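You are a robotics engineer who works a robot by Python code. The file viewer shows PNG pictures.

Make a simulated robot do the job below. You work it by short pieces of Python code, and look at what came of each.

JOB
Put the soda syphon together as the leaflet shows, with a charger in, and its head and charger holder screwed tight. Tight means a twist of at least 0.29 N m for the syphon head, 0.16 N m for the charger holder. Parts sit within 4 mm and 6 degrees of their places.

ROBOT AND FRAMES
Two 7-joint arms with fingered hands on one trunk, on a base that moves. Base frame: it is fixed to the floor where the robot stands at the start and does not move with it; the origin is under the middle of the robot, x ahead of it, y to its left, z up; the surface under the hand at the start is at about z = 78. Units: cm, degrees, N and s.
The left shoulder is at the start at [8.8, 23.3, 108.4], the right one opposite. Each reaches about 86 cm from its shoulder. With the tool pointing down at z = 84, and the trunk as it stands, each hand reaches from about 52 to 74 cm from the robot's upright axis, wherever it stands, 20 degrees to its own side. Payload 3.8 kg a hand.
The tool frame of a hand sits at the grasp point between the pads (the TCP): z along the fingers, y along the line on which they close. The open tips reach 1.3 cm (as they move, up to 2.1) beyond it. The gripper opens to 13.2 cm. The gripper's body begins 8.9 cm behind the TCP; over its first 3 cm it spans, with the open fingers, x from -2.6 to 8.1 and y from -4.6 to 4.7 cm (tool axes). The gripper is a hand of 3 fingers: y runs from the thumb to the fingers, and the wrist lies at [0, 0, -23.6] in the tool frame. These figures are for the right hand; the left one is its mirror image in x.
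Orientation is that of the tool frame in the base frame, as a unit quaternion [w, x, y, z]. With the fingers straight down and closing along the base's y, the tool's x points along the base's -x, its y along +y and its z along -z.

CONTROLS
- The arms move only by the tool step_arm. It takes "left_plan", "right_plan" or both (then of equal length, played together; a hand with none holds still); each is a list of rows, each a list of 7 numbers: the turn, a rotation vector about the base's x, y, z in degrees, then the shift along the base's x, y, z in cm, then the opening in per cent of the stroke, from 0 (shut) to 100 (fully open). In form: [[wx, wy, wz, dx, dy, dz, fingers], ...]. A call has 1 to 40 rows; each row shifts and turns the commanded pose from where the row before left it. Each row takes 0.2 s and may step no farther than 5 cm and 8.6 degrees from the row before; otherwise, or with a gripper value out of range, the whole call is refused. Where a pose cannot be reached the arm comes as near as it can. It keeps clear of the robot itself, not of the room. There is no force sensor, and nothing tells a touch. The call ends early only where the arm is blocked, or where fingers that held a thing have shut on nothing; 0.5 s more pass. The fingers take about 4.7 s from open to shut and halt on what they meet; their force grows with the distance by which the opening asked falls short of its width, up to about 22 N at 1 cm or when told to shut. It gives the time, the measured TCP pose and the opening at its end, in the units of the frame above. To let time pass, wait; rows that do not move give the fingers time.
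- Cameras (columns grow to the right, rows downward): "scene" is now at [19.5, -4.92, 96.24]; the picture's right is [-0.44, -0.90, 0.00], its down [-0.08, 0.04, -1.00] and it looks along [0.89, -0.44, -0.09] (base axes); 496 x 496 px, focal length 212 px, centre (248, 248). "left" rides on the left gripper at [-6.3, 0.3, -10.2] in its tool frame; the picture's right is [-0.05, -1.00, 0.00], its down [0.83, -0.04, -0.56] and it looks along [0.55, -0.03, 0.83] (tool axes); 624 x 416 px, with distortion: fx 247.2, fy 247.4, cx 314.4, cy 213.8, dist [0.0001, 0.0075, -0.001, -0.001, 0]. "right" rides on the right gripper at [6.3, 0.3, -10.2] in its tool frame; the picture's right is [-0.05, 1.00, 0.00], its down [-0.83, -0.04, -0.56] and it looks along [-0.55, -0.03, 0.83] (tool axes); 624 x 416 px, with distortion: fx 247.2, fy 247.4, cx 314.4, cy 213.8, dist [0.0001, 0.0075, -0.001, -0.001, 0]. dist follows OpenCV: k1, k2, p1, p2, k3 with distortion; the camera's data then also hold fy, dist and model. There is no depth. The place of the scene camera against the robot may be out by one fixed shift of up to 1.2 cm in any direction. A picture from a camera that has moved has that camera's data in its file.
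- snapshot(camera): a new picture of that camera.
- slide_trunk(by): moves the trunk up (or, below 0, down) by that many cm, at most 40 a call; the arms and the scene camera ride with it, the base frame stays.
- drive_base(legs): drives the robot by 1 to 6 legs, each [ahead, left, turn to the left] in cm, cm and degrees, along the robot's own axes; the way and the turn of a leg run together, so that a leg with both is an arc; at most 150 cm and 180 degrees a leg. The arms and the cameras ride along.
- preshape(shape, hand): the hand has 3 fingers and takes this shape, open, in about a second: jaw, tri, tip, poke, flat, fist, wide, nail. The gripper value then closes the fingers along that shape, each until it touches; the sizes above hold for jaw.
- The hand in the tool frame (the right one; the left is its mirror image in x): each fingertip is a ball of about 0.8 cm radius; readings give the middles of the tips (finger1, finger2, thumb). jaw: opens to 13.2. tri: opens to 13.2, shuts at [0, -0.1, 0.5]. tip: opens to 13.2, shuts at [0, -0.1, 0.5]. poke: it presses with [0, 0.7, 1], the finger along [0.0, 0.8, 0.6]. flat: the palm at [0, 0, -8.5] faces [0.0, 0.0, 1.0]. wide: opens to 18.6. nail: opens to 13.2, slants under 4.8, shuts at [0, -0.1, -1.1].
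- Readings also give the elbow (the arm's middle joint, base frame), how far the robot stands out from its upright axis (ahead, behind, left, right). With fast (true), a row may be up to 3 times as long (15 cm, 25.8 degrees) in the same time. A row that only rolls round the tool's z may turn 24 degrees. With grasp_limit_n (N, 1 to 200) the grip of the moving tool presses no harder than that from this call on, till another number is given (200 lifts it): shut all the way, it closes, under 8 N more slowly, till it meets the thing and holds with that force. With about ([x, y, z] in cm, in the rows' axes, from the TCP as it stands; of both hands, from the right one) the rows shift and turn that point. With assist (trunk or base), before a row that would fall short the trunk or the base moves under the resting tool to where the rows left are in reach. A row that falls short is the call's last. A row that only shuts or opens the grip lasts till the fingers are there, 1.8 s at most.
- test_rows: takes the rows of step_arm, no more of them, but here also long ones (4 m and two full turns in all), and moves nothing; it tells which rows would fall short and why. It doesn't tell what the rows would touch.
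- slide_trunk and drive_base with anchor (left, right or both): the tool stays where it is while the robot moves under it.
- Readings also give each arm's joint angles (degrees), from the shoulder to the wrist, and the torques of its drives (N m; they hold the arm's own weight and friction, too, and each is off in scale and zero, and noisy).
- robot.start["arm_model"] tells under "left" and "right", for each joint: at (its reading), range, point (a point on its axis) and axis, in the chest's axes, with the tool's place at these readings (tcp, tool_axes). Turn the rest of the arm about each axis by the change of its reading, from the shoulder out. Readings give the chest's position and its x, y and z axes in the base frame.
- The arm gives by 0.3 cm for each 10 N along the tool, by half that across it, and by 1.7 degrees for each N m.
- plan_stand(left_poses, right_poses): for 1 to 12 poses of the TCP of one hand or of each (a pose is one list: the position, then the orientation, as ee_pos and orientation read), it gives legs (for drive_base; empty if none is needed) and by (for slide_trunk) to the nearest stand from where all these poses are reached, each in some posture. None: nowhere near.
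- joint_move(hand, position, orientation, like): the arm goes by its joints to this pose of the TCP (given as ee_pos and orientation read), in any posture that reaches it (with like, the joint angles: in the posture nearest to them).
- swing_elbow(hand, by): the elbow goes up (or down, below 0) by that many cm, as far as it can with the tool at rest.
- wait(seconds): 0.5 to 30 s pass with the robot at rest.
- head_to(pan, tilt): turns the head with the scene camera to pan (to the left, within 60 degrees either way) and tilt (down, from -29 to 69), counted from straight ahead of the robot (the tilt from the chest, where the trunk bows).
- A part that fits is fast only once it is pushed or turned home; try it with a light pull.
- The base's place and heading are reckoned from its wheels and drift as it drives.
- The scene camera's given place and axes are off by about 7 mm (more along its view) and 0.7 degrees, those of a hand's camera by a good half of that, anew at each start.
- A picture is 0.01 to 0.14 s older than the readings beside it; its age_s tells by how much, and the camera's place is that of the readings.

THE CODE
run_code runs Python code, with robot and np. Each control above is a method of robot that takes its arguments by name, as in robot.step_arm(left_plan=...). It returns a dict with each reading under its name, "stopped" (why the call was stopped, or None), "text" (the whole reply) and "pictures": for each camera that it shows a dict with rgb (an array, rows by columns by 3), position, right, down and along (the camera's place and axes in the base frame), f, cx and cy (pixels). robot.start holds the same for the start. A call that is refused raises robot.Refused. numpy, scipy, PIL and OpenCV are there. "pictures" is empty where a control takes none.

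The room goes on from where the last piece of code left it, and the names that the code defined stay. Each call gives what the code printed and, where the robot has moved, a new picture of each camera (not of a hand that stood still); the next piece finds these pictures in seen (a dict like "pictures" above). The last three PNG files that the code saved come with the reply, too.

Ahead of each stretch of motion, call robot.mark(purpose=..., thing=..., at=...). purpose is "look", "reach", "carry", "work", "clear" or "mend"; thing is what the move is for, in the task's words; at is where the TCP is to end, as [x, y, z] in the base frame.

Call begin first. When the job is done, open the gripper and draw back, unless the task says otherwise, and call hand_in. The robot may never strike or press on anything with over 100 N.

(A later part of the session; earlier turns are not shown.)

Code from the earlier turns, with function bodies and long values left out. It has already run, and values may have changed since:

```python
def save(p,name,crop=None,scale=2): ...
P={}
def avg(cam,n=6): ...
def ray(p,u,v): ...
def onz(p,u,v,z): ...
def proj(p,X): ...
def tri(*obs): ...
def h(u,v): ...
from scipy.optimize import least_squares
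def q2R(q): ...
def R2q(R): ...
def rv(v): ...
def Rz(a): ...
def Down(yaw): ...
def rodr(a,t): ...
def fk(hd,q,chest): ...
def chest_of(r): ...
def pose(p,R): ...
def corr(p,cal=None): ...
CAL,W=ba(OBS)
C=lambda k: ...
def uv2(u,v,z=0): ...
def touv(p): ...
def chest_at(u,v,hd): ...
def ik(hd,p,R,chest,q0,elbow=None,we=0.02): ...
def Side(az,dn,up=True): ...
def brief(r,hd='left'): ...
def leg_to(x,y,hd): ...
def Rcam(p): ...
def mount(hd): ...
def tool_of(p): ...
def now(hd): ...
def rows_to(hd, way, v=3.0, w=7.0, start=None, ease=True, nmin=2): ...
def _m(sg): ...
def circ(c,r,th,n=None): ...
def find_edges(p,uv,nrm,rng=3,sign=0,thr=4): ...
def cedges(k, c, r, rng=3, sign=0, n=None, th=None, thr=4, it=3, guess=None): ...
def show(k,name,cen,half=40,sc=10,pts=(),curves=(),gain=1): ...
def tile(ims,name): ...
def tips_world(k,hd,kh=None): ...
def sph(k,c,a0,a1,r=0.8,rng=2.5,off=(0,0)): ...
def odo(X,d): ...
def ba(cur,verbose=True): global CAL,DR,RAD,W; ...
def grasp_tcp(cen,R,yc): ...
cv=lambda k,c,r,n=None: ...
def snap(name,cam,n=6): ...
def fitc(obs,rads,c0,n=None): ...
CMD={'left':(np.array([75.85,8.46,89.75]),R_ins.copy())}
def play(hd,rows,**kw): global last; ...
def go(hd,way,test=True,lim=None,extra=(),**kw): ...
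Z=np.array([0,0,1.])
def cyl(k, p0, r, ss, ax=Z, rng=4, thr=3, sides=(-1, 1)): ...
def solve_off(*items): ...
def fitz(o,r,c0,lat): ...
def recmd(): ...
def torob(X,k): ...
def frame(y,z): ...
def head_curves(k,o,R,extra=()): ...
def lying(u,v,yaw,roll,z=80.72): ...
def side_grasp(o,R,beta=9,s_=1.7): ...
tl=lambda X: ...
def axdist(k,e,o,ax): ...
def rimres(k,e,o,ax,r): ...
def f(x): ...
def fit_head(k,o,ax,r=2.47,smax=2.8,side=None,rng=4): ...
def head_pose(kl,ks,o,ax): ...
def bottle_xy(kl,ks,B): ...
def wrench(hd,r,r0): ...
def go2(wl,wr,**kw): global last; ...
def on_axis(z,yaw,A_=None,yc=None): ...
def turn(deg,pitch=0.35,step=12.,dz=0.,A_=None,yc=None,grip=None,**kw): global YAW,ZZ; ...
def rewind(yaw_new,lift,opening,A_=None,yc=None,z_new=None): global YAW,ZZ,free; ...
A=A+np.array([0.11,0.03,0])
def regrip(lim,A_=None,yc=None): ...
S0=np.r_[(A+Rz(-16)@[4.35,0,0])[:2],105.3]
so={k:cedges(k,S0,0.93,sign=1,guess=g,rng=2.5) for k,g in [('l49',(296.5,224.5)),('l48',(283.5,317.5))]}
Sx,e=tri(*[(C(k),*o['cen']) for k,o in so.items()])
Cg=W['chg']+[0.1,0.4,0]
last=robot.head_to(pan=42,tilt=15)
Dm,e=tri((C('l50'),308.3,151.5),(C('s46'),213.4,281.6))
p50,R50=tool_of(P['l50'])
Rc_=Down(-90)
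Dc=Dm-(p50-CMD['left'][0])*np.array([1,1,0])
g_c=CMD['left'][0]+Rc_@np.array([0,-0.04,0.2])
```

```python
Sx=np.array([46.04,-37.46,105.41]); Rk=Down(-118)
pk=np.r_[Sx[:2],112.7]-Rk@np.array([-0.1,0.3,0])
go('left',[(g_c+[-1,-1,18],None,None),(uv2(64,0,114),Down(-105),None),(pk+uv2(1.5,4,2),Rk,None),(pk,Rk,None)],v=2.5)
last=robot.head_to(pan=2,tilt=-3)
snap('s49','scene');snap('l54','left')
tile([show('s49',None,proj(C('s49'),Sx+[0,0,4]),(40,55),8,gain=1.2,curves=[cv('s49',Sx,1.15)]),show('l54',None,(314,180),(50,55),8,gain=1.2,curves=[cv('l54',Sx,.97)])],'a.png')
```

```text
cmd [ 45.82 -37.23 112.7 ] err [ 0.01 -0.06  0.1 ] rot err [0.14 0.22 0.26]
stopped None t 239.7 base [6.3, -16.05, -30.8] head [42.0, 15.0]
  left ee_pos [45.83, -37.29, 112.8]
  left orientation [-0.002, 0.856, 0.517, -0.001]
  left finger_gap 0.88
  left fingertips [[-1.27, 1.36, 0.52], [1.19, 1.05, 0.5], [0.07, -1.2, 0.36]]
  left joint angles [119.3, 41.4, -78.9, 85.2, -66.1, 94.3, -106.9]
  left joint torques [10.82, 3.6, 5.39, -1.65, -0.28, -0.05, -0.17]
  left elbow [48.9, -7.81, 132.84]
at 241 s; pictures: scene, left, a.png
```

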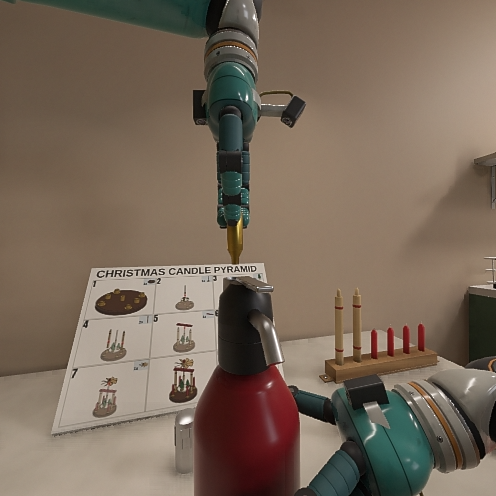

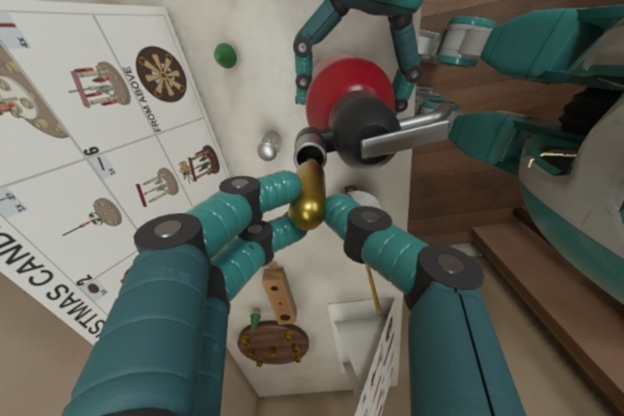

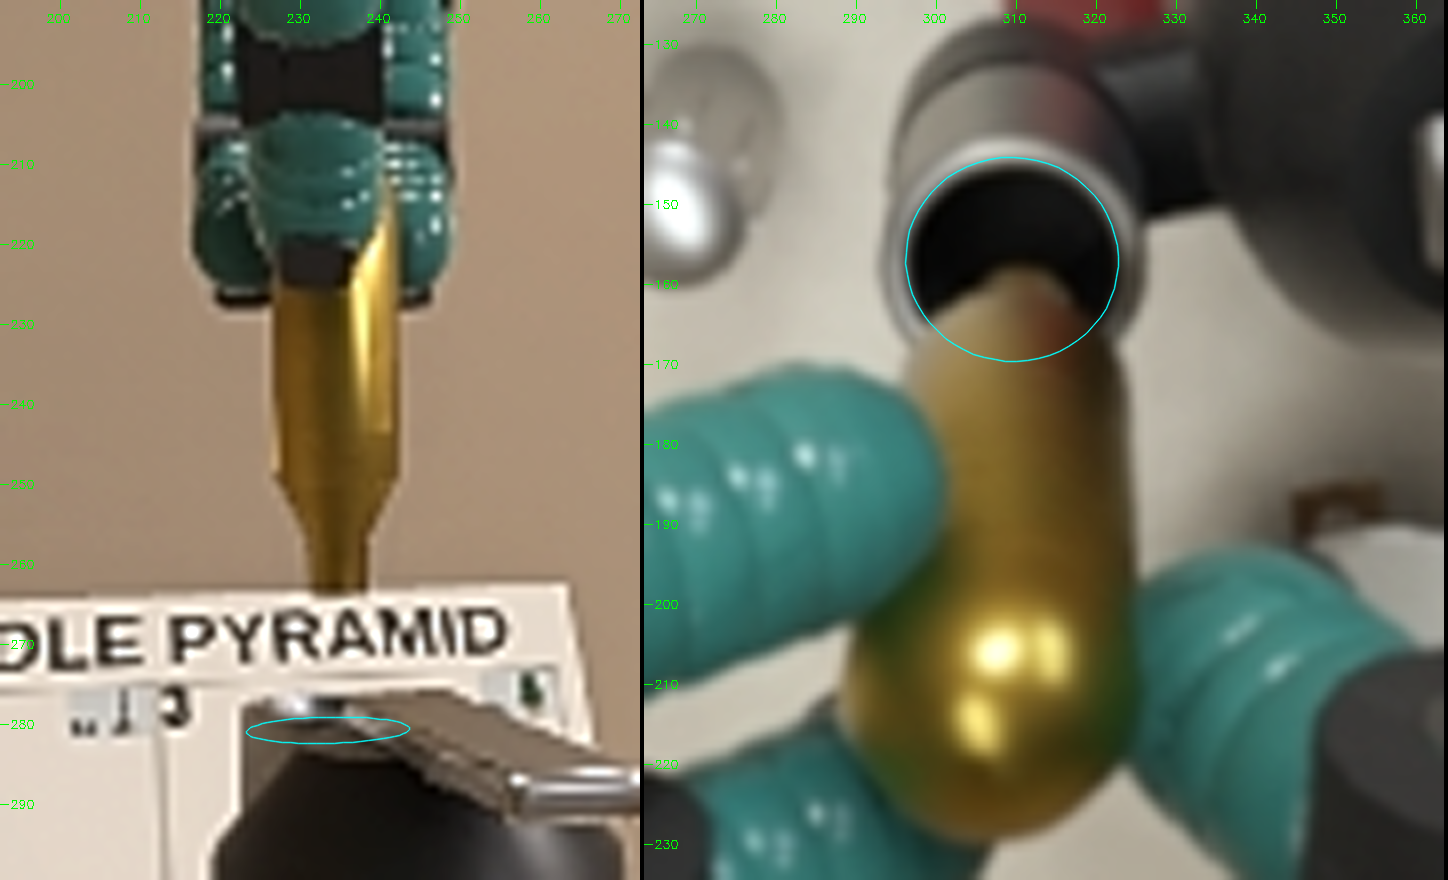

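```python
so=cedges('l54',Sx,.97,sign=1,rng=2.5,th=np.radians(-118+np.arange(-105,106,6.))); Sl=onz(C('l54'),*so['cen'],105.45)
qs=cyl('s49',Sx,.9,np.linspace(3.9,6,12),rng=3); ql=cyl('l54',Sl,.9,np.linspace(3.7,4.6,6),rng=2,thr=2)
print(Sl,qs['off'](4)+0.08,ql['off'](4.1))
d=qs['lat']*(qs['off'](4)+0.06)+C('l54')['right']*np.array([1,1,0])*0.05
p=CMD['left'][0]-d; print(d)
go('left',[(p-[0,0,1.5],None,None),(p-[0,0,4.2],None,None)],v=0.7); free=last
for dz in [4.6,5.0,5.4]:
    play('left',rows_to('left',[(p-[0,0,dz],None,None)],start=CMD['left'],v=0.25,ease=False))
    w=wrench('left',last,free); print(dz,w,last['left_joint torques'])
    snap('l55','left',2); dm=sph('l55',tool_of(P['l55'])[0]+CMD['left'][1]@np.array([-.1,.3,-.15]),200,340,r=.9); print(dm['cen'])
    if w[2]<-2.5 or last['stopped'] or dm['cen'][1]>212.6: break
snap('s50','scene');snap('l55','left')
tile([show('s50',None,proj(C('s50'),Sx+[0,0,2]),(40,45),8,gain=1.2),show('l55',None,(314,190),(50,55),8,gain=1.2)],'a.png')
```

```text
l54 shift [0.17 0.74] r 0.97 n 36 rms 0.05
s49 lat [-0.43 -0.9   0.  ] off 0.181 at 5.0 slope -2.39 deg r 0.880 n 18/24
l54 lat [ 0.89 -0.46  0.  ] off -0.023 at 4.1 slope -0.63 deg r 0.899 n 8/10
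[ 46.05 -37.42 105.45] 0.3003369546302829 -0.022924269533144418
[-0.17 -0.23  0.  ]
cmd [ 45.99 -37.   108.5 ] err [-0.18 -0.18  0.44] rot err [ 0.   -0.    0.26]
stopped None t 243.1 base [6.3, -16.05, -30.8] head [2.0, 0.1]
  left ee_pos [45.81, -37.18, 108.94]
  left orientation [0.0, 0.856, 0.517, 0.0]
  left finger_gap 0.94
  left fingertips [[-1.27, 1.36, 0.52], [1.19, 1.05, 0.5], [0.07, -1.2, 0.36]]
  left joint angles [116.9, 42.1, -81.4, 89.2, -68.1, 89.6, -105.5]
  left joint torques [8.82, 2.08, 3.84, -1.06, -0.36, -0.11, -0.22]
  left elbow [49.55, -7.33, 131.47]
cmd [ 45.99 -37.   108.1 ] err [-0.23 -0.15  0.47] rot err [ 0.   -0.    0.26]
4.6 [-0.13  1.67 -1.07 -0.32  0.02  0.01] [8.36, 2.64, 3.43, -0.41, -0.29, -0.06, -0.21]
l55 shift [0.4  4.48] r 0.873 n 25 rms 0.27
[307.42 216.33]
at 244 s; pictures: scene, left, a.png
```

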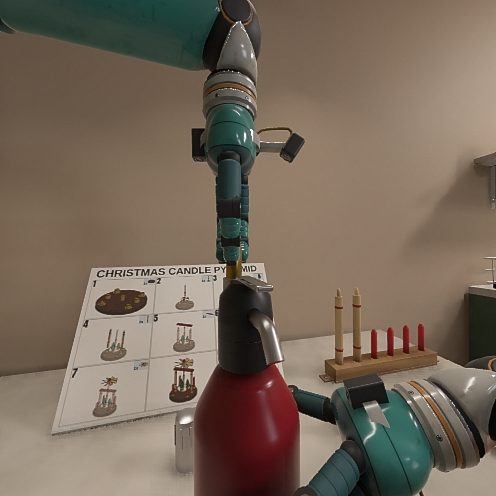

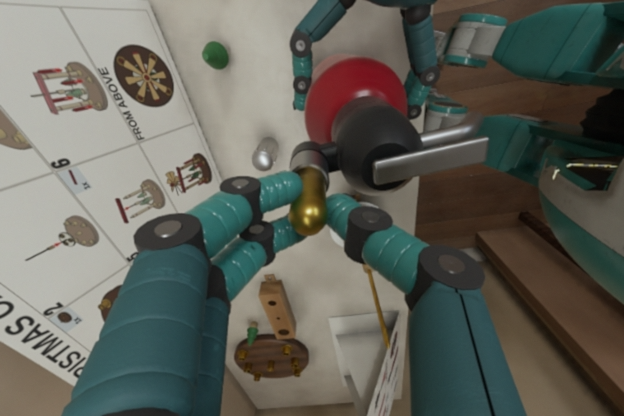

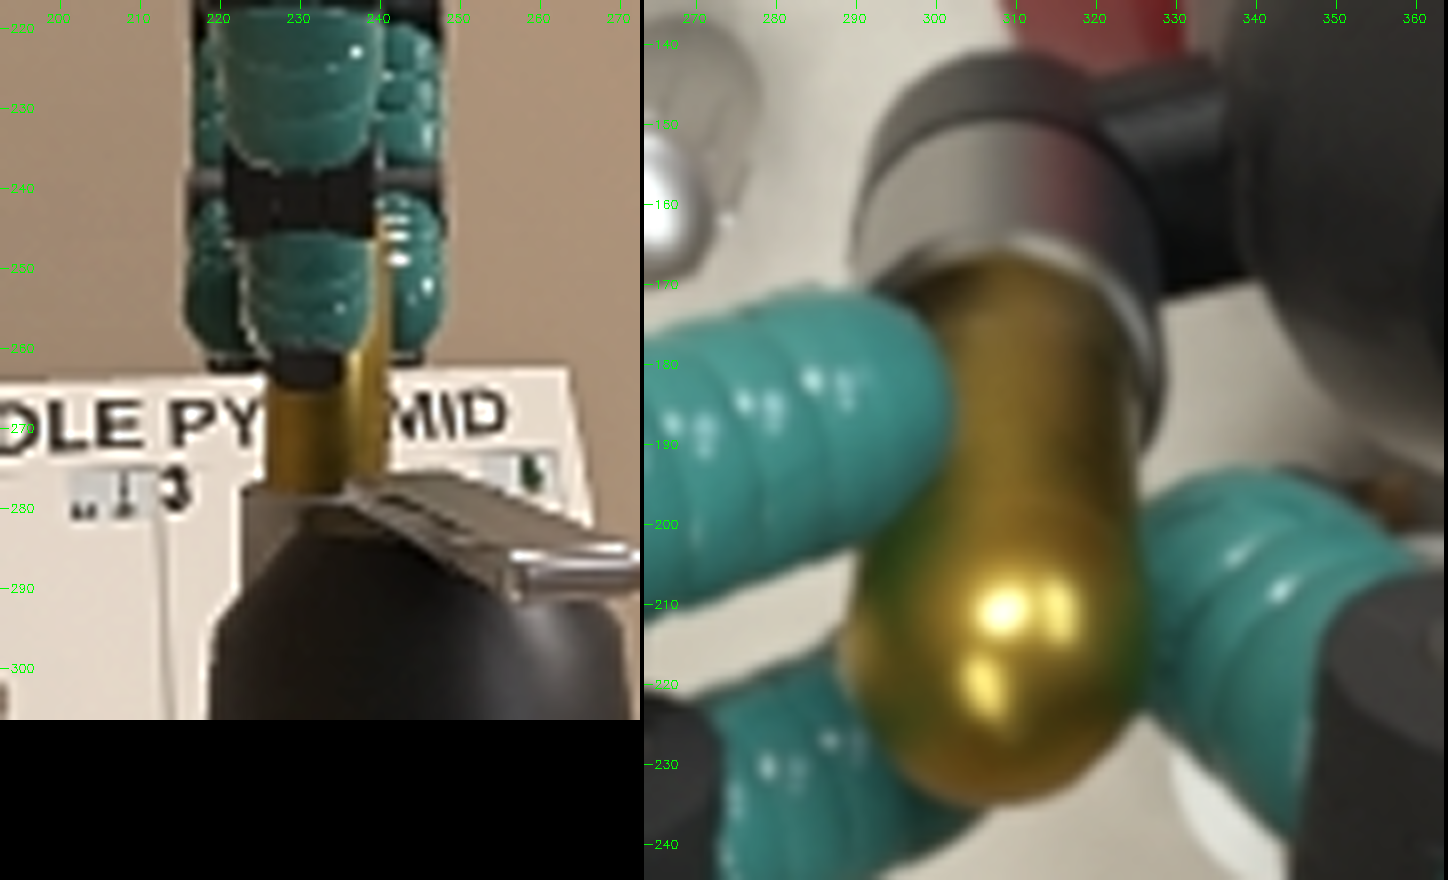

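```python
S1=np.r_[(A+Rz(14.8)@[4.35,0,0])[:2],106.6]
ims=[]
for k,g,pts in [('l36',(357.5,110.2),[(368.5,106),(352,121.3),(364,116.5)]),('l38',(392,156),[(397,137),(372,160.5),(389,153)])]:
    o=cedges(k,S1,.97,sign=1,guess=g,rng=3); c=fitc([o],[.97],S1)
    dz=least_squares(lambda x:rimres(k,np.array(pts),c-Z*x[0],Z,.97),[2.],diff_step=0.02).x; print(k,c,dz)
    ims.append(show(k,None,g,45,6,curves=[cv(k,c,.97),cv(k,c-Z*dz[0],.97)],gain=1.5))
p55,R55=tool_of(P['l55']); o_,d_=ray(C('l55'),*dm['cen']); t=((Sl-o_)[:2]@d_[:2])/(d_[:2]@d_[:2]); print('dome centre',o_+d_*t)
o_,d_=ray(C('l54'),307,211.2); t=((Sl+qs['lat']*.2-o_)[:2]@d_[:2])/(d_[:2]@d_[:2]); print('dome centre before',o_+d_*t)
for row in [263.7,249,278.5]:
    o_,d_=ray(C('s49'),234,row); t=((Sl-o_)[:2]@d_[:2])/(d_[:2]@d_[:2]); print(row,o_+d_*t)
ims.append(show('l55',None,(310,185),45,6,curves=[cv('l55',Sl,.97),cv('l55',Sl,1.2)],gain=1.3))
tile(ims,'a.png')
```

```text
l36 shift [ 1.89 -1.24] r 0.99 n 47 rms 0.21
l36 [ 46.1  -35.35 106.79] [1.91]
l38 shift [ 3.79 -0.97] r 1.004 n 39 rms 0.27
l38 [ 46.1  -35.31 106.83] [2.39]
dome centre [ 45.96 -37.37 109.21]
dome centre before [ 45.99 -37.62 112.86]
263.7 [ 46.   -37.52 107.34]
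249 [ 45.99 -37.54 109.  ]
278.5 [ 46.   -37.51 105.66]
at 244 s; pictures: a.png
```

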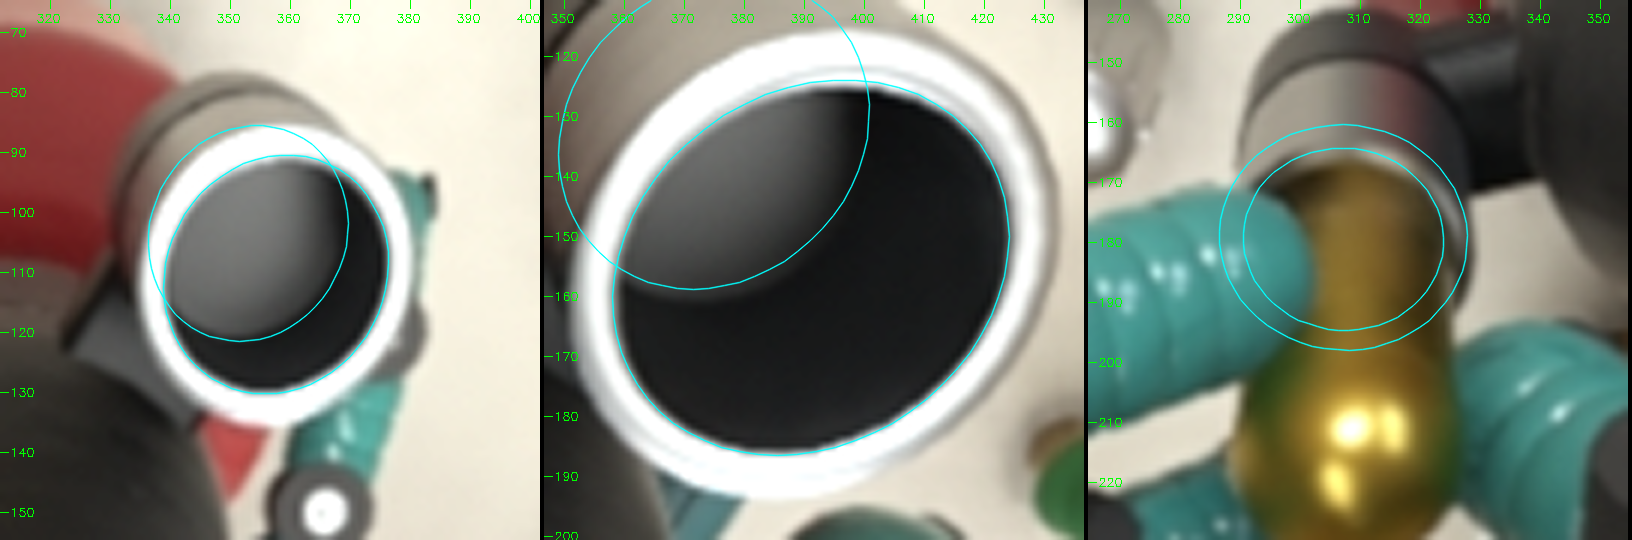

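```python
robot.mark(purpose='clear',thing='charger',at=[46,-37,114])
play('left',[[0,0,0,0,0,0.25,0],[0,0,0,0,0,0,26]])
snap('l56','left')
go('left',[(CMD['left'][0]+[0,0,5.5],None,36)],v=1.4)
snap('s51','scene');snap('l57','left')
tile([show('s51',None,proj(C('s51'),Sx+[0,0,2]),(30,40),8,gain=1.2),show('l56',None,(312,190),(35,55),6,gain=1.2),show('l57',None,(312,160),(35,45),7,gain=1.2)],'a.png')
```

```text
cmd [ 45.99 -37.   108.35] err [-0.23 -0.12  0.17] rot err [0.1  0.06 0.26]
cmd [ 45.99 -37.   113.85] err [ 0.   -0.05  0.28] rot err [0.1  0.06 0.26]
stopped None t 246.6 base [6.3, -16.05, -30.8] head [2.0, 0.1]
  left ee_pos [45.99, -37.05, 114.13]
  left orientation [-0.001, 0.856, 0.517, 0.0]
  left finger_gap 4.73
  left fingertips [[-1.19, 3.12, 0.51], [1.24, 3.16, 0.51], [-0.04, -3.34, 0.46]]
  left joint angles [120.6, 42.0, -78.7, 84.5, -65.1, 95.4, -107.5]
  left joint torques [10.89, 2.68, 5.14, -2.15, -0.17, 0.09, -0.26]
  left elbow [48.33, -7.56, 133.6]
at 247 s; pictures: scene, left, a.png
```

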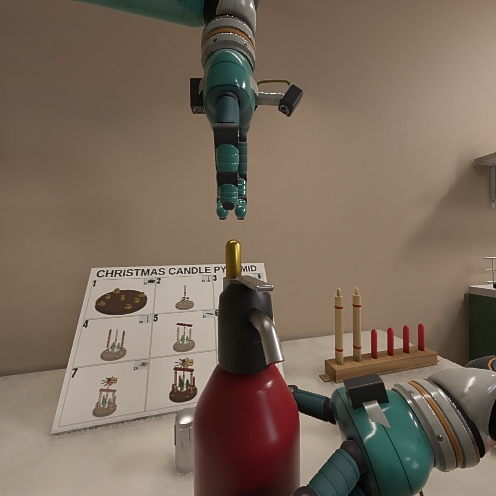

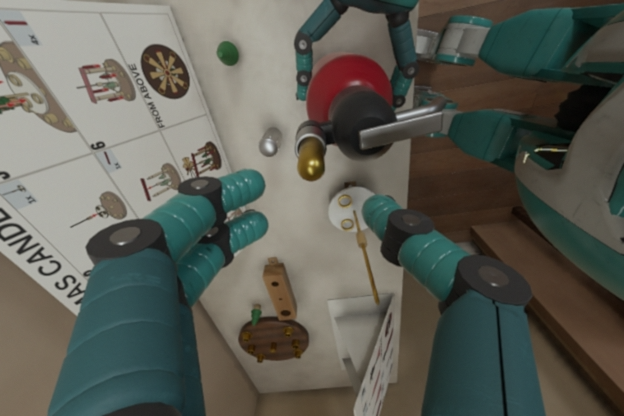

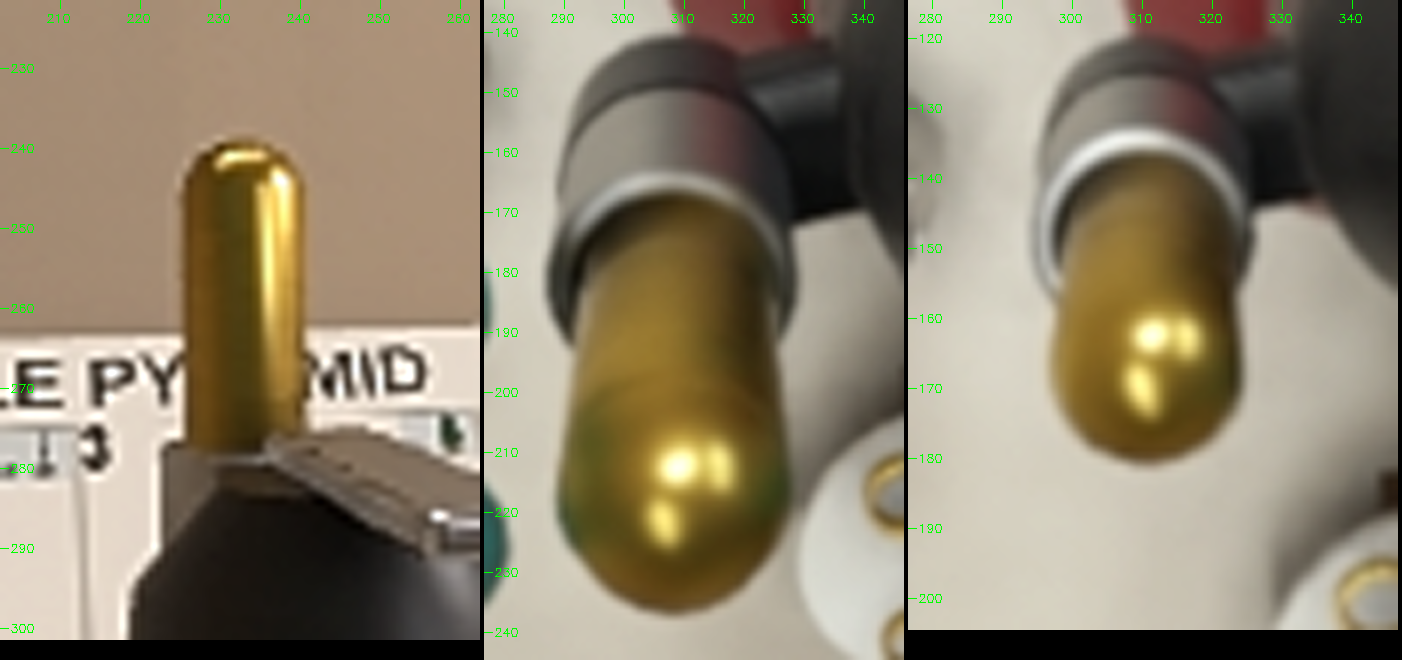

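```python
Hh,e=tri((C('l57'),268.5,147.5),(C('s51'),185,413),(C('l35'),*h(775,205))); print(Hh,e)
Hh=np.array([55.3,-34.15,85.15]); Rk=Down(60)
robot.mark(purpose='reach',thing='charger holder',at=[55.3,-34.2,83.8])
go('left',[(np.r_[53,-35,115.5],Down(-30),40),(Hh+[0.8,0.3,26],Down(40),42),(Hh+[0.5,0.2,16],Rk,42),(Hh+[0,0,7],Rk,42)],v=1.8,w=8.3)
last=robot.head_to(pan=15,tilt=15)
snap('s52','scene');snap('l58','left')
def clear_rod(r):
    _,_,pts,_=fk('left',r['left_joint angles'],chest_of(r)); X=W['rod']+[.1,.3,.2]; out=[]
    for a_,b_ in [(pts[1],pts[3]),(pts[3],pts[5])]:
        t=np.clip((X-a_)@(b_-a_)/((b_-a_)@(b_-a_)),0,1); out.append(np.linalg.norm(a_+t*(b_-a_)-X))
    return np.array(out)
print(clear_rod(last))
save(P['s52'],'a.png')
tile([show('s52',None,proj(C('s52'),Hh),(35,50),8,[proj(C('s52'),Hh)]),show('l58',None,(314,150),(50,50),8,[proj(C('l58'),Hh)])],'b.png')
```

```text
[ 55.36 -33.95  85.12] [0.16, 0.11, 0.15]
cmd [ 55.3  -34.15  92.15] err [ 0.07 -0.01  0.22] rot err [ 0.1   0.06 -0.25]
stopped None t 253.4 base [6.3, -16.05, -30.8] head [2.0, 0.1]
  left ee_pos [55.37, -34.16, 92.37]
  left orientation [0.0, -0.498, 0.867, 0.001]
  left finger_gap 5.49
  left fingertips [[-1.17, 3.57, 0.46], [1.2, 3.51, 0.49], [-0.03, -3.59, 0.4]]
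  left joint angles [115.0, 40.7, -112.9, 83.8, -63.5, 61.6, 55.1]
  left joint torques [11.99, 3.5, 4.38, -1.94, -0.27, 0.0, -0.17]
  left elbow [50.29, -7.81, 129.27]
[24.91 19.97]
at 255 s; pictures: scene, left, a.png, b.png
```

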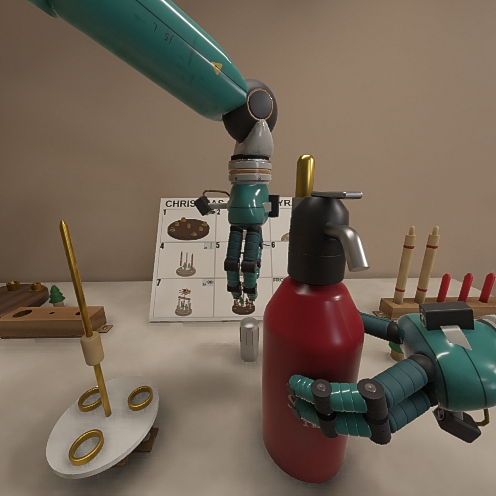

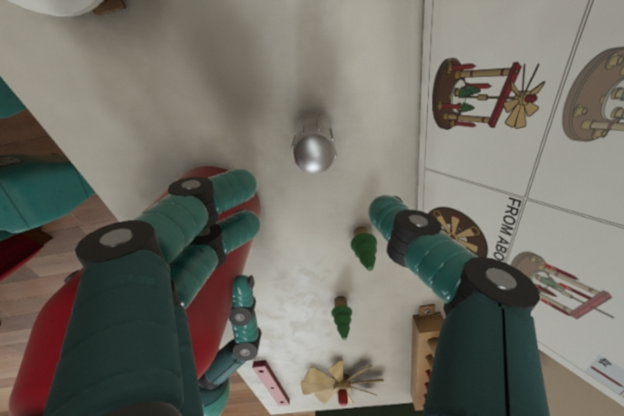

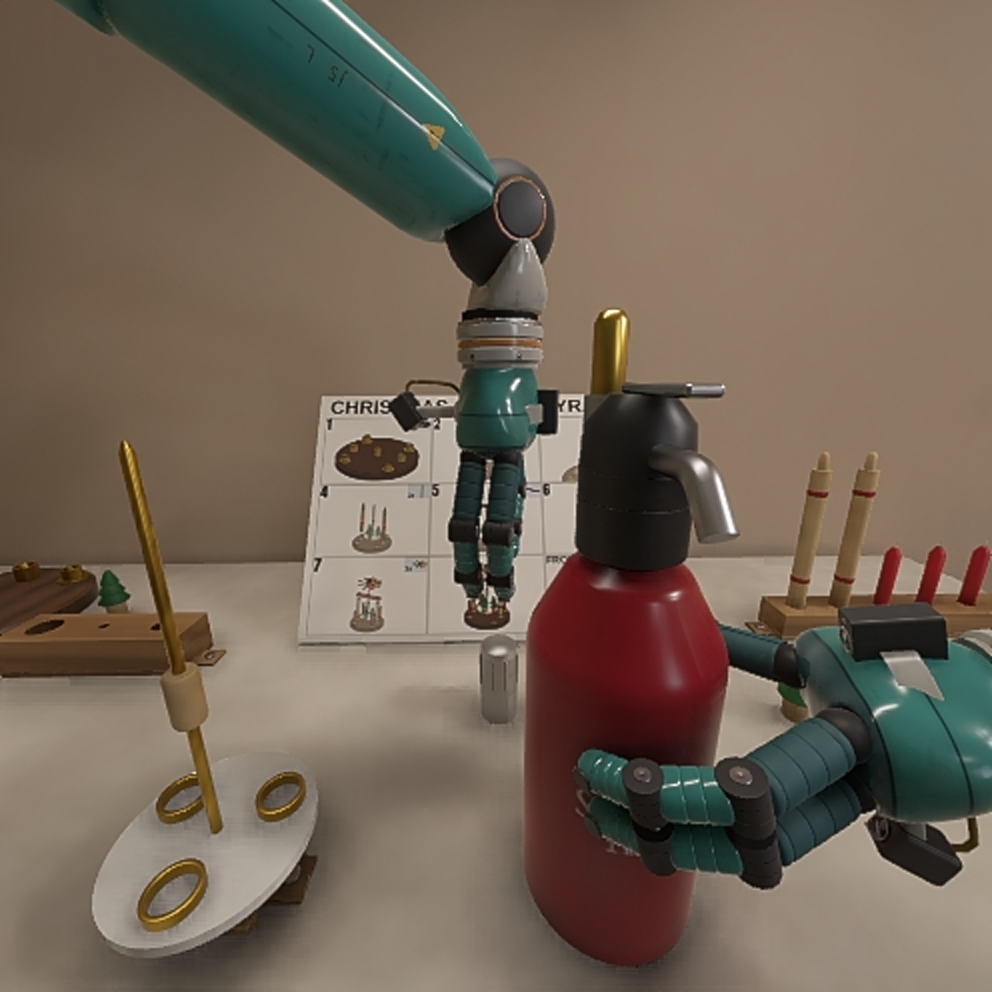

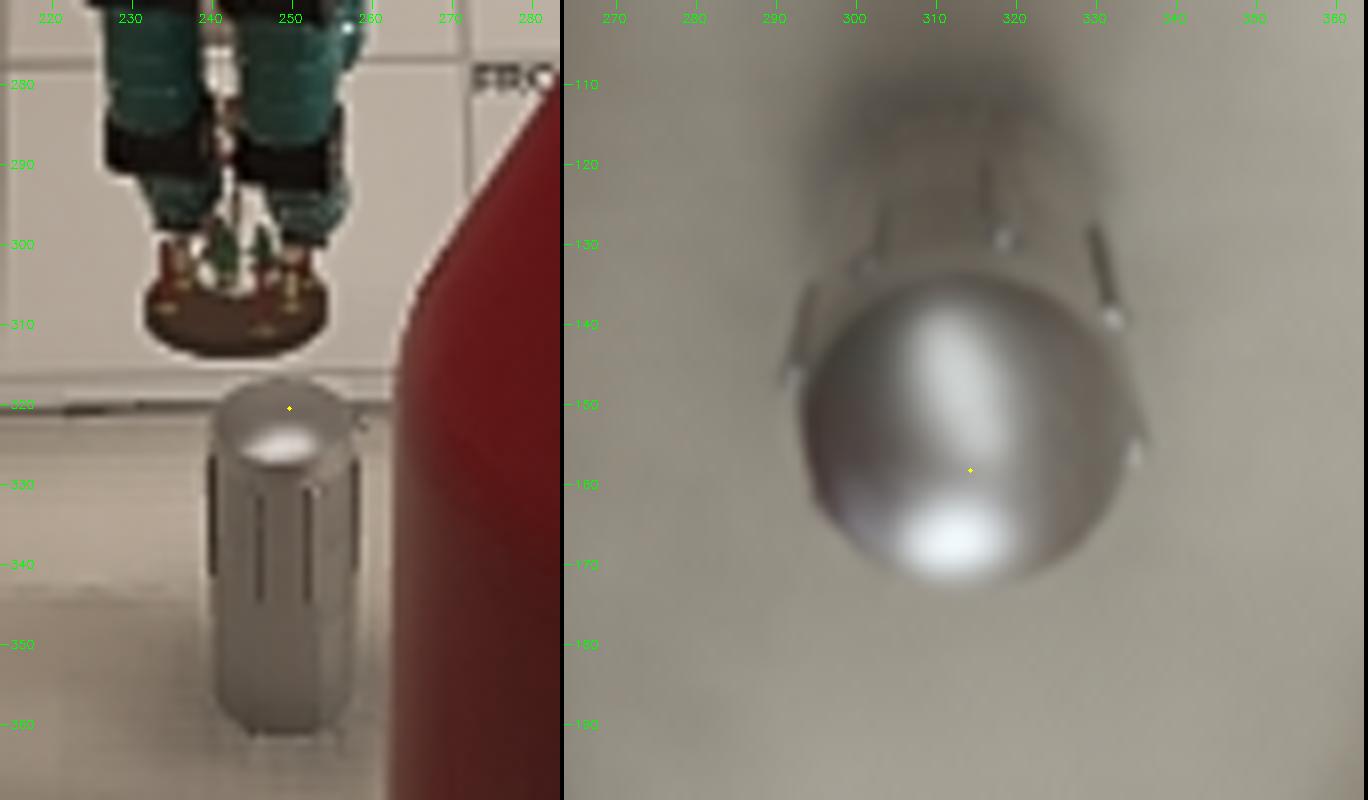

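```python
Hs,e=tri((C('l58'),313.5,153),(C('s52'),249,324)); p58,R58=tool_of(P['l58']); print(Hs,e,p58-CMD['left'][0])
Hc=Hs-(p58-CMD['left'][0])*np.array([1,1,0])
g_k=grasp_tcp(np.r_[Hc[:2],82.95],Rk,0.16)
r=go('left',[(g_k+[0,0,4.5],Rk,40),(g_k,Rk,40)],v=1.0)
snap('s53','scene');snap('l59','left'); print(clear_rod(last))
tile([show('s53',None,proj(C('s53'),Hh),(35,50),7),show('l59',None,(314,200),(70,60),6,curves=[cv('l59',Hs,1.5)])],'a.png')
```

```text
[ 55.32 -34.    84.49] [0.02, 0.02] [-0.04  0.04  0.2 ]
cmd [ 55.5  -34.13  83.41] err [-0.03 -0.1   0.12] rot err [ 0.1   0.06 -0.25]
stopped None t 257.1 base [6.3, -16.05, -30.8] head [15.0, 15.1]
  left ee_pos [55.47, -34.23, 83.53]
  left orientation [0.0, -0.498, 0.867, 0.001]
  left finger_gap 5.35
  left fingertips [[-1.2, 3.36, 0.47], [1.19, 3.46, 0.51], [0.04, -3.46, 0.47]]
  left joint angles [106.9, 35.1, -116.3, 79.1, -67.2, 54.0, 55.5]
  left joint torques [12.01, 3.04, 4.24, -2.25, -0.21, 0.07, -0.24]
  left elbow [51.12, -9.49, 123.8]
[20.3  14.57]
at 257 s; pictures: scene, left, a.png
```

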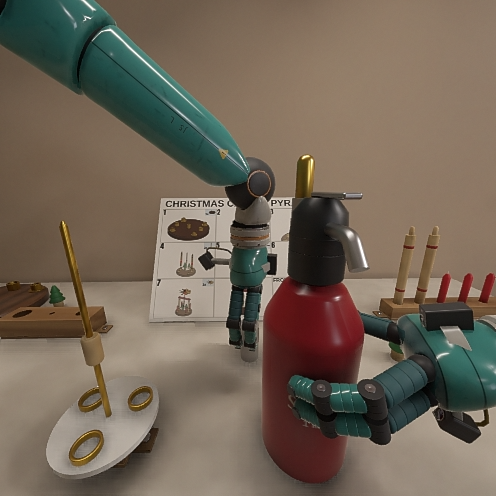

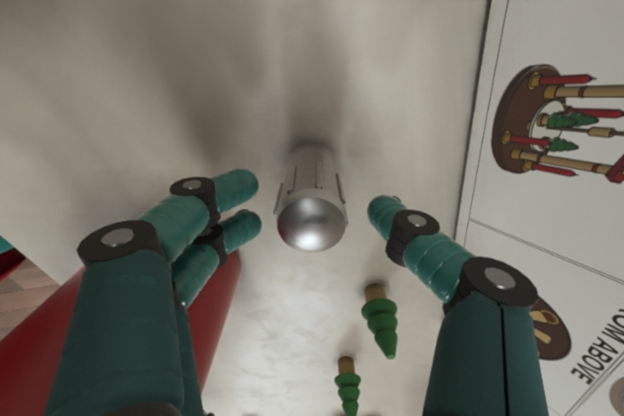

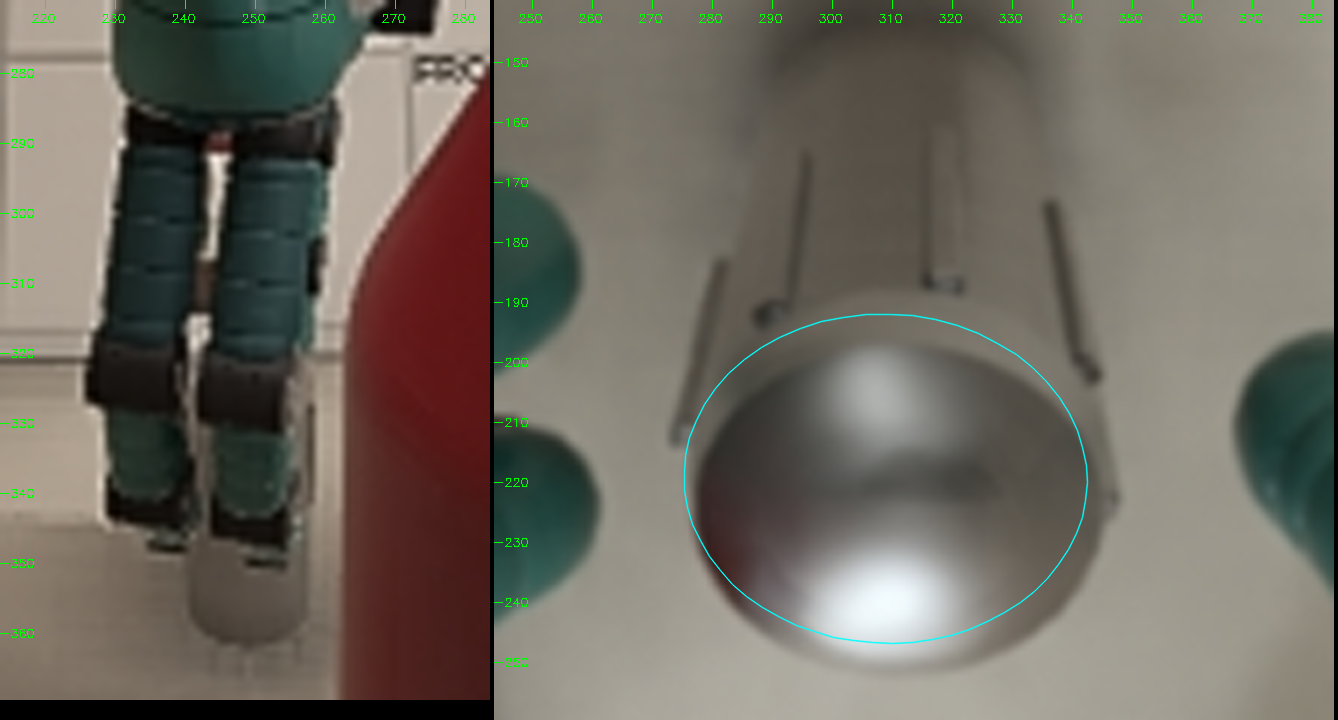

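```python
g_k=CMD['left'][0]+Rk@np.array([0.1,-0.07,0])
r=play('left',[[0,0,0,*map(float,g_k-CMD['left'][0]),35],[0,0,0,0,0,0,0]],grasp_limit_n=12); brief(r)
snap('l60','left')
if 1.9<last['left_finger_gap']<3.0:
    robot.mark(purpose='carry',thing='charger holder',at=[46.1,-37.4,109.5])
    SA=np.array([46.1,-37.38,0]); YK=0.16
    pk,_=on_axis(116.2,60,SA,YK)
    go('left',[(g_k+[0,0,4],None,None),(g_k+[0.3,0.1,24],None,None),(g_k+[-2,-0.7,33],None,None),(pk+[1,.3,1],None,None),(pk,None,None)],v=2.0)
    last=robot.head_to(pan=4,tilt=0)
    snap('s54','scene');snap('l61','left')
    tile([show('s54',None,proj(C('s54'),Sx+[0,0,6]),(35,70),6,gain=1.2),show('l60',None,(312,190),(45,70),5),show('l61',None,(312,190),(45,70),6)],'a.png')
```

```text
cmd [ 55.51 -34.25  83.41] err [ 0.   -0.13  0.15] rot err [ 0.1   0.06 -0.25]
stopped None t 259.3 base [6.3, -16.05, -30.8] head [15.0, 15.1]
  left ee_pos [55.51, -34.38, 83.56]
  left orientation [0.0, -0.498, 0.867, 0.001]
  left finger_gap 2.57
  left fingertips [[-1.16, 2.22, 0.53], [1.22, 1.96, 0.54], [0.05, -2.05, 0.4]]
  left joint angles [106.8, 34.9, -116.2, 78.7, -67.1, 54.1, 55.3]
  left joint torques [12.44, 3.33, 4.07, -1.89, -0.2, 0.05, -0.22]
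  left elbow [50.62, -9.84, 123.82]
cmd [ 46.24 -37.46 116.2 ] err [-0.07 -0.14  0.11] rot err [ 0.1   0.06 -0.25]
stopped None t 264.5 base [6.3, -16.05, -30.8] head [15.0, 15.1]
  left ee_pos [46.17, -37.6, 116.31]
  left orientation [0.0, -0.498, 0.867, 0.001]
  left finger_gap 2.42
  left fingertips [[-1.26, 2.1, 0.51], [1.2, 1.91, 0.51], [-0.02, -1.85, 0.4]]
  left joint angles [137.9, 40.7, -103.0, 80.4, -47.3, 84.8, 59.4]
  left joint torques [9.92, 2.79, 4.25, -4.66, -0.13, 0.15, -0.25]
  left elbow [43.77, -7.55, 141.0]
at 266 s; pictures: scene, left, a.png
```

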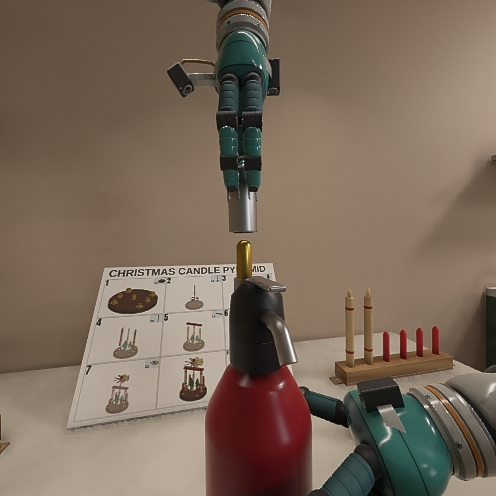

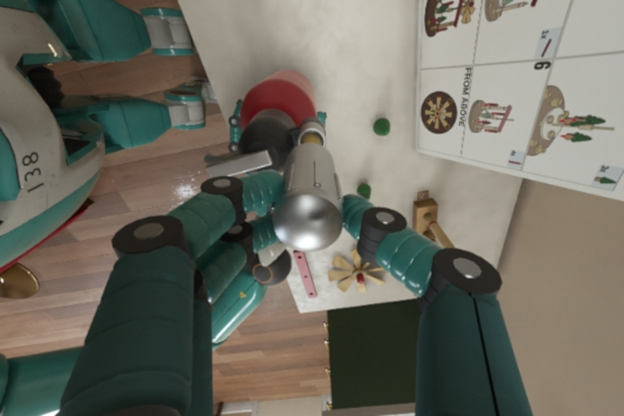

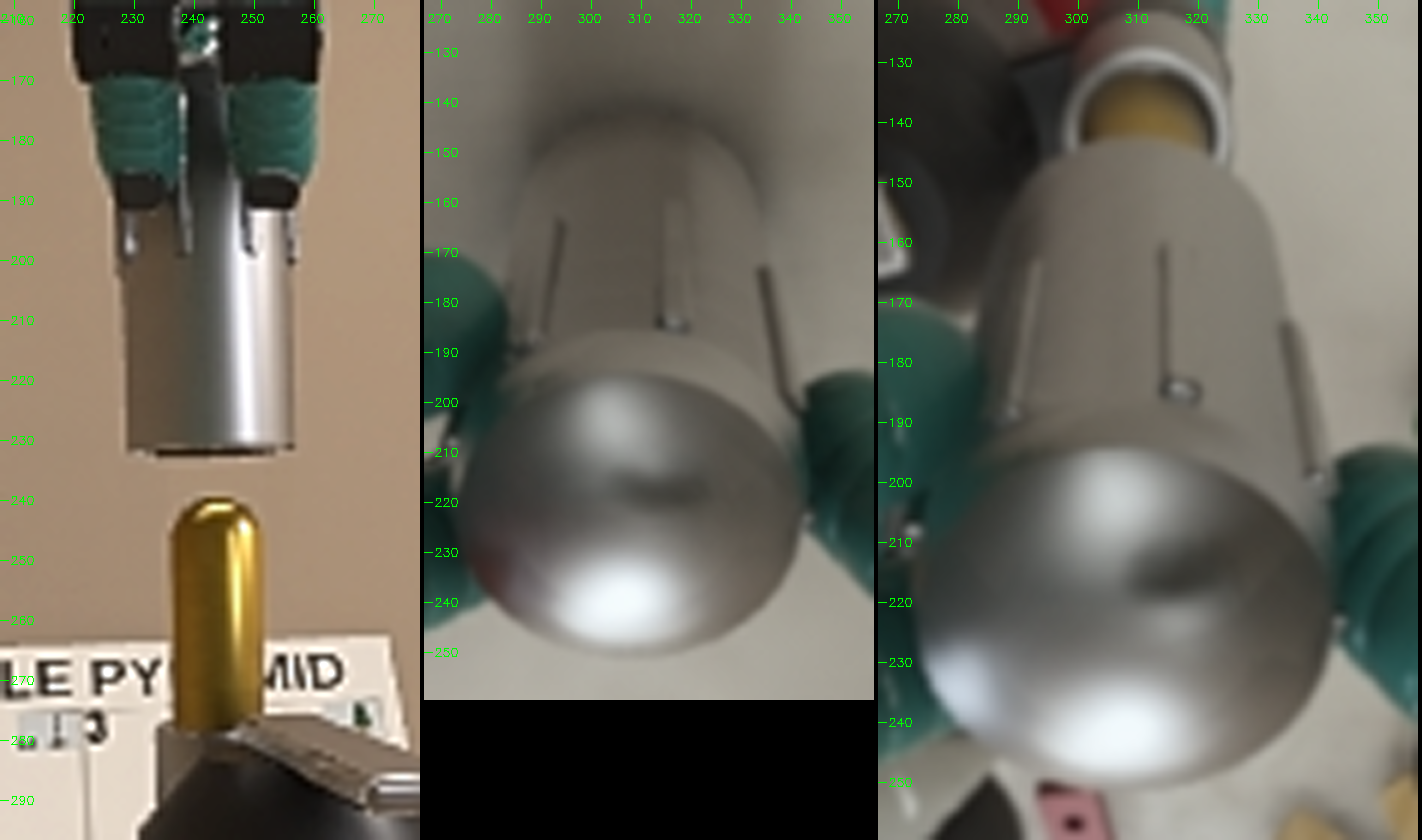

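```python
S2=np.array([46.05,-37.42,105.62])
so=cedges('l61',S2,.97,sign=1,rng=2,th=np.radians(60+np.arange(-95,96,6.))); Sl=onz(C('l61'),*so['cen'],105.62); print('socket',Sl)
ql=cyl('l61',Sl,1.5,np.linspace(5.7,8.2,14),rng=3,thr=1.5)
qc=cyl('s54',S2,.9,np.linspace(.3,3.4,14),rng=2); qs=cyl('s54',S2,1.55,np.linspace(5.5,8.5,16),rng=3)
o_,d_=ray(C('s54'),233.7,284); t=((S2-o_)[:2]@d_[:2])/(d_[:2]@d_[:2]); print('socket left edge',(o_+d_*t-S2)@qs['lat'])
print('charger',qc['off'](0),'holder',qs['off'](5.3),qs['off'](10.2),'| hand cam',ql['off'](5.3),ql['off'](10.2))
p61,R61=tool_of(P['l61']); oh_=cedges('l61',p61+R61@[0.05,.2,-1.1],1.5,rng=3,th=np.radians(60+np.arange(85,276,5.)),thr=2); c=fitc([oh_],[oh_['r']],p61); print('holder top in tool',R61.T@(c-p61),(c-Sl)@ql['lat'])
tile([show('s54',None,proj(C('s54'),Sx+[0,0,5]),(35,55),7,[qc['e'],qs['e']],gain=1.2),show('l61',None,(312,190),(45,70),6,[ql['e'],so['e'],oh_['e']])],'a.png')
```

```text
l61 shift [-1.49 -1.33] r 0.979 n 32 rms 0.1
socket [ 45.99 -37.26 105.62]
l61 lat [-0.87  0.49  0.  ] off -0.079 at 7.0 slope -1.63 deg r 1.525 n 14/15
s54 lat [-0.44 -0.9   0.  ] off 0.023 at 1.9 slope 0.60 deg r 0.865 n 24/27
s54 lat [-0.44 -0.9   0.  ] off -0.209 at 7.0 slope -1.10 deg r 1.466 n 31/31
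socket left edge -1.151596771018928
charger 0.0037696305323029547 holder -0.17680900268609911 -0.2706946356773052 | hand cam -0.032426507076322185 -0.17206356131483086
l61 shift [-0.97 -1.47] r 1.53 n 35 rms 0.2
holder top in tool [-0.01  0.25 -1.07] 0.05050798498834444
at 266 s; pictures: a.png
```

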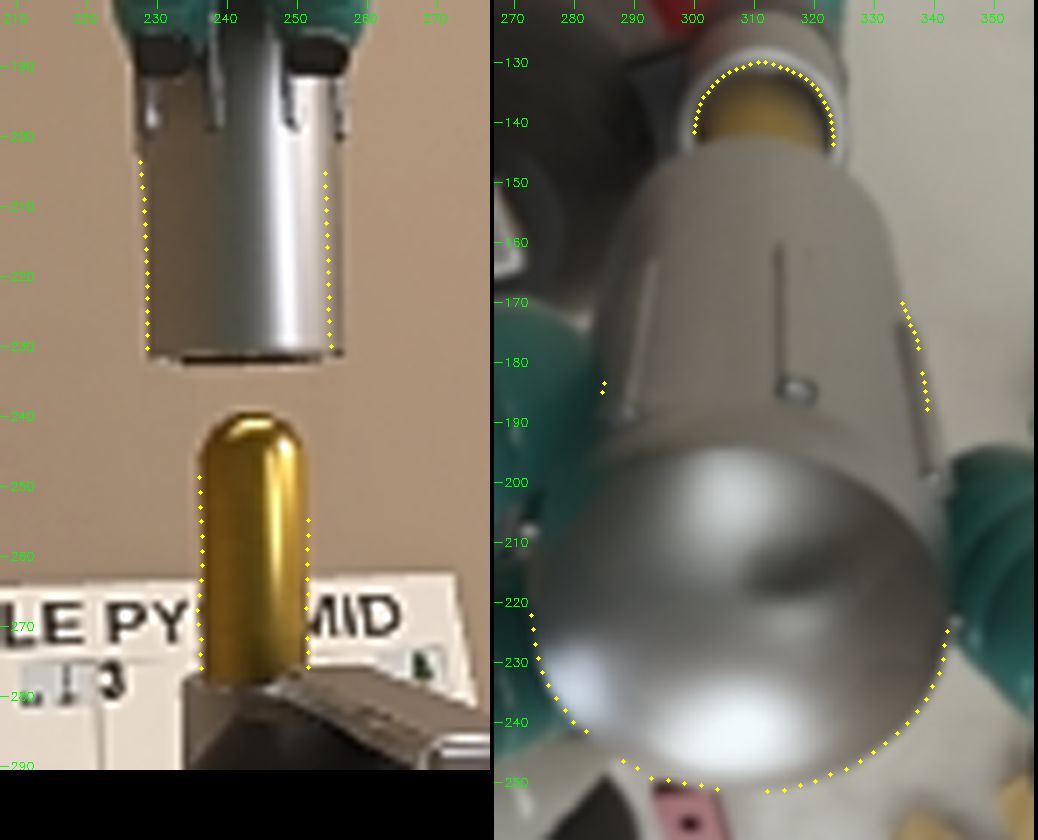

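```python
YK=0.24
SA=CMD['left'][0]+Rk@np.array([0,YK,0])+0.12*qs['lat']-0.08*ql['lat']; SA[2]=0; print(SA)
go('left',[(on_axis(115.2,60,SA,YK)[0],None,None),(on_axis(111.45,60,SA,YK)[0],None,None)],v=0.8); free=last
snap('s55','scene');snap('l62','left')
tile([show('s55',None,proj(C('s55'),Sx+[0,0,1]),(30,35),11,gain=1.2),show('l62',None,(312,160),(40,40),10,gain=1.2)],'a.png')
```

```text
[ 46.05 -37.49   0.  ]
cmd [ 46.26 -37.61 111.45] err [-0.06 -0.04  0.18] rot err [ 0.1   0.06 -0.25]
stopped None t 267.5 base [6.3, -16.05, -30.8] head [4.1, 0.0]
  left ee_pos [46.2, -37.65, 111.63]
  left orientation [0.0, -0.498, 0.867, 0.001]
  left finger_gap 2.43
  left fingertips [[-1.26, 2.1, 0.51], [1.2, 1.91, 0.51], [-0.02, -1.85, 0.4]]
  left joint angles [134.6, 40.4, -104.2, 85.0, -50.2, 79.0, 61.7]
  left joint torques [10.45, 2.97, 4.26, -3.76, -0.22, 0.02, -0.19]
  left elbow [45.08, -8.3, 139.16]
at 268 s; pictures: scene, left, a.png
```

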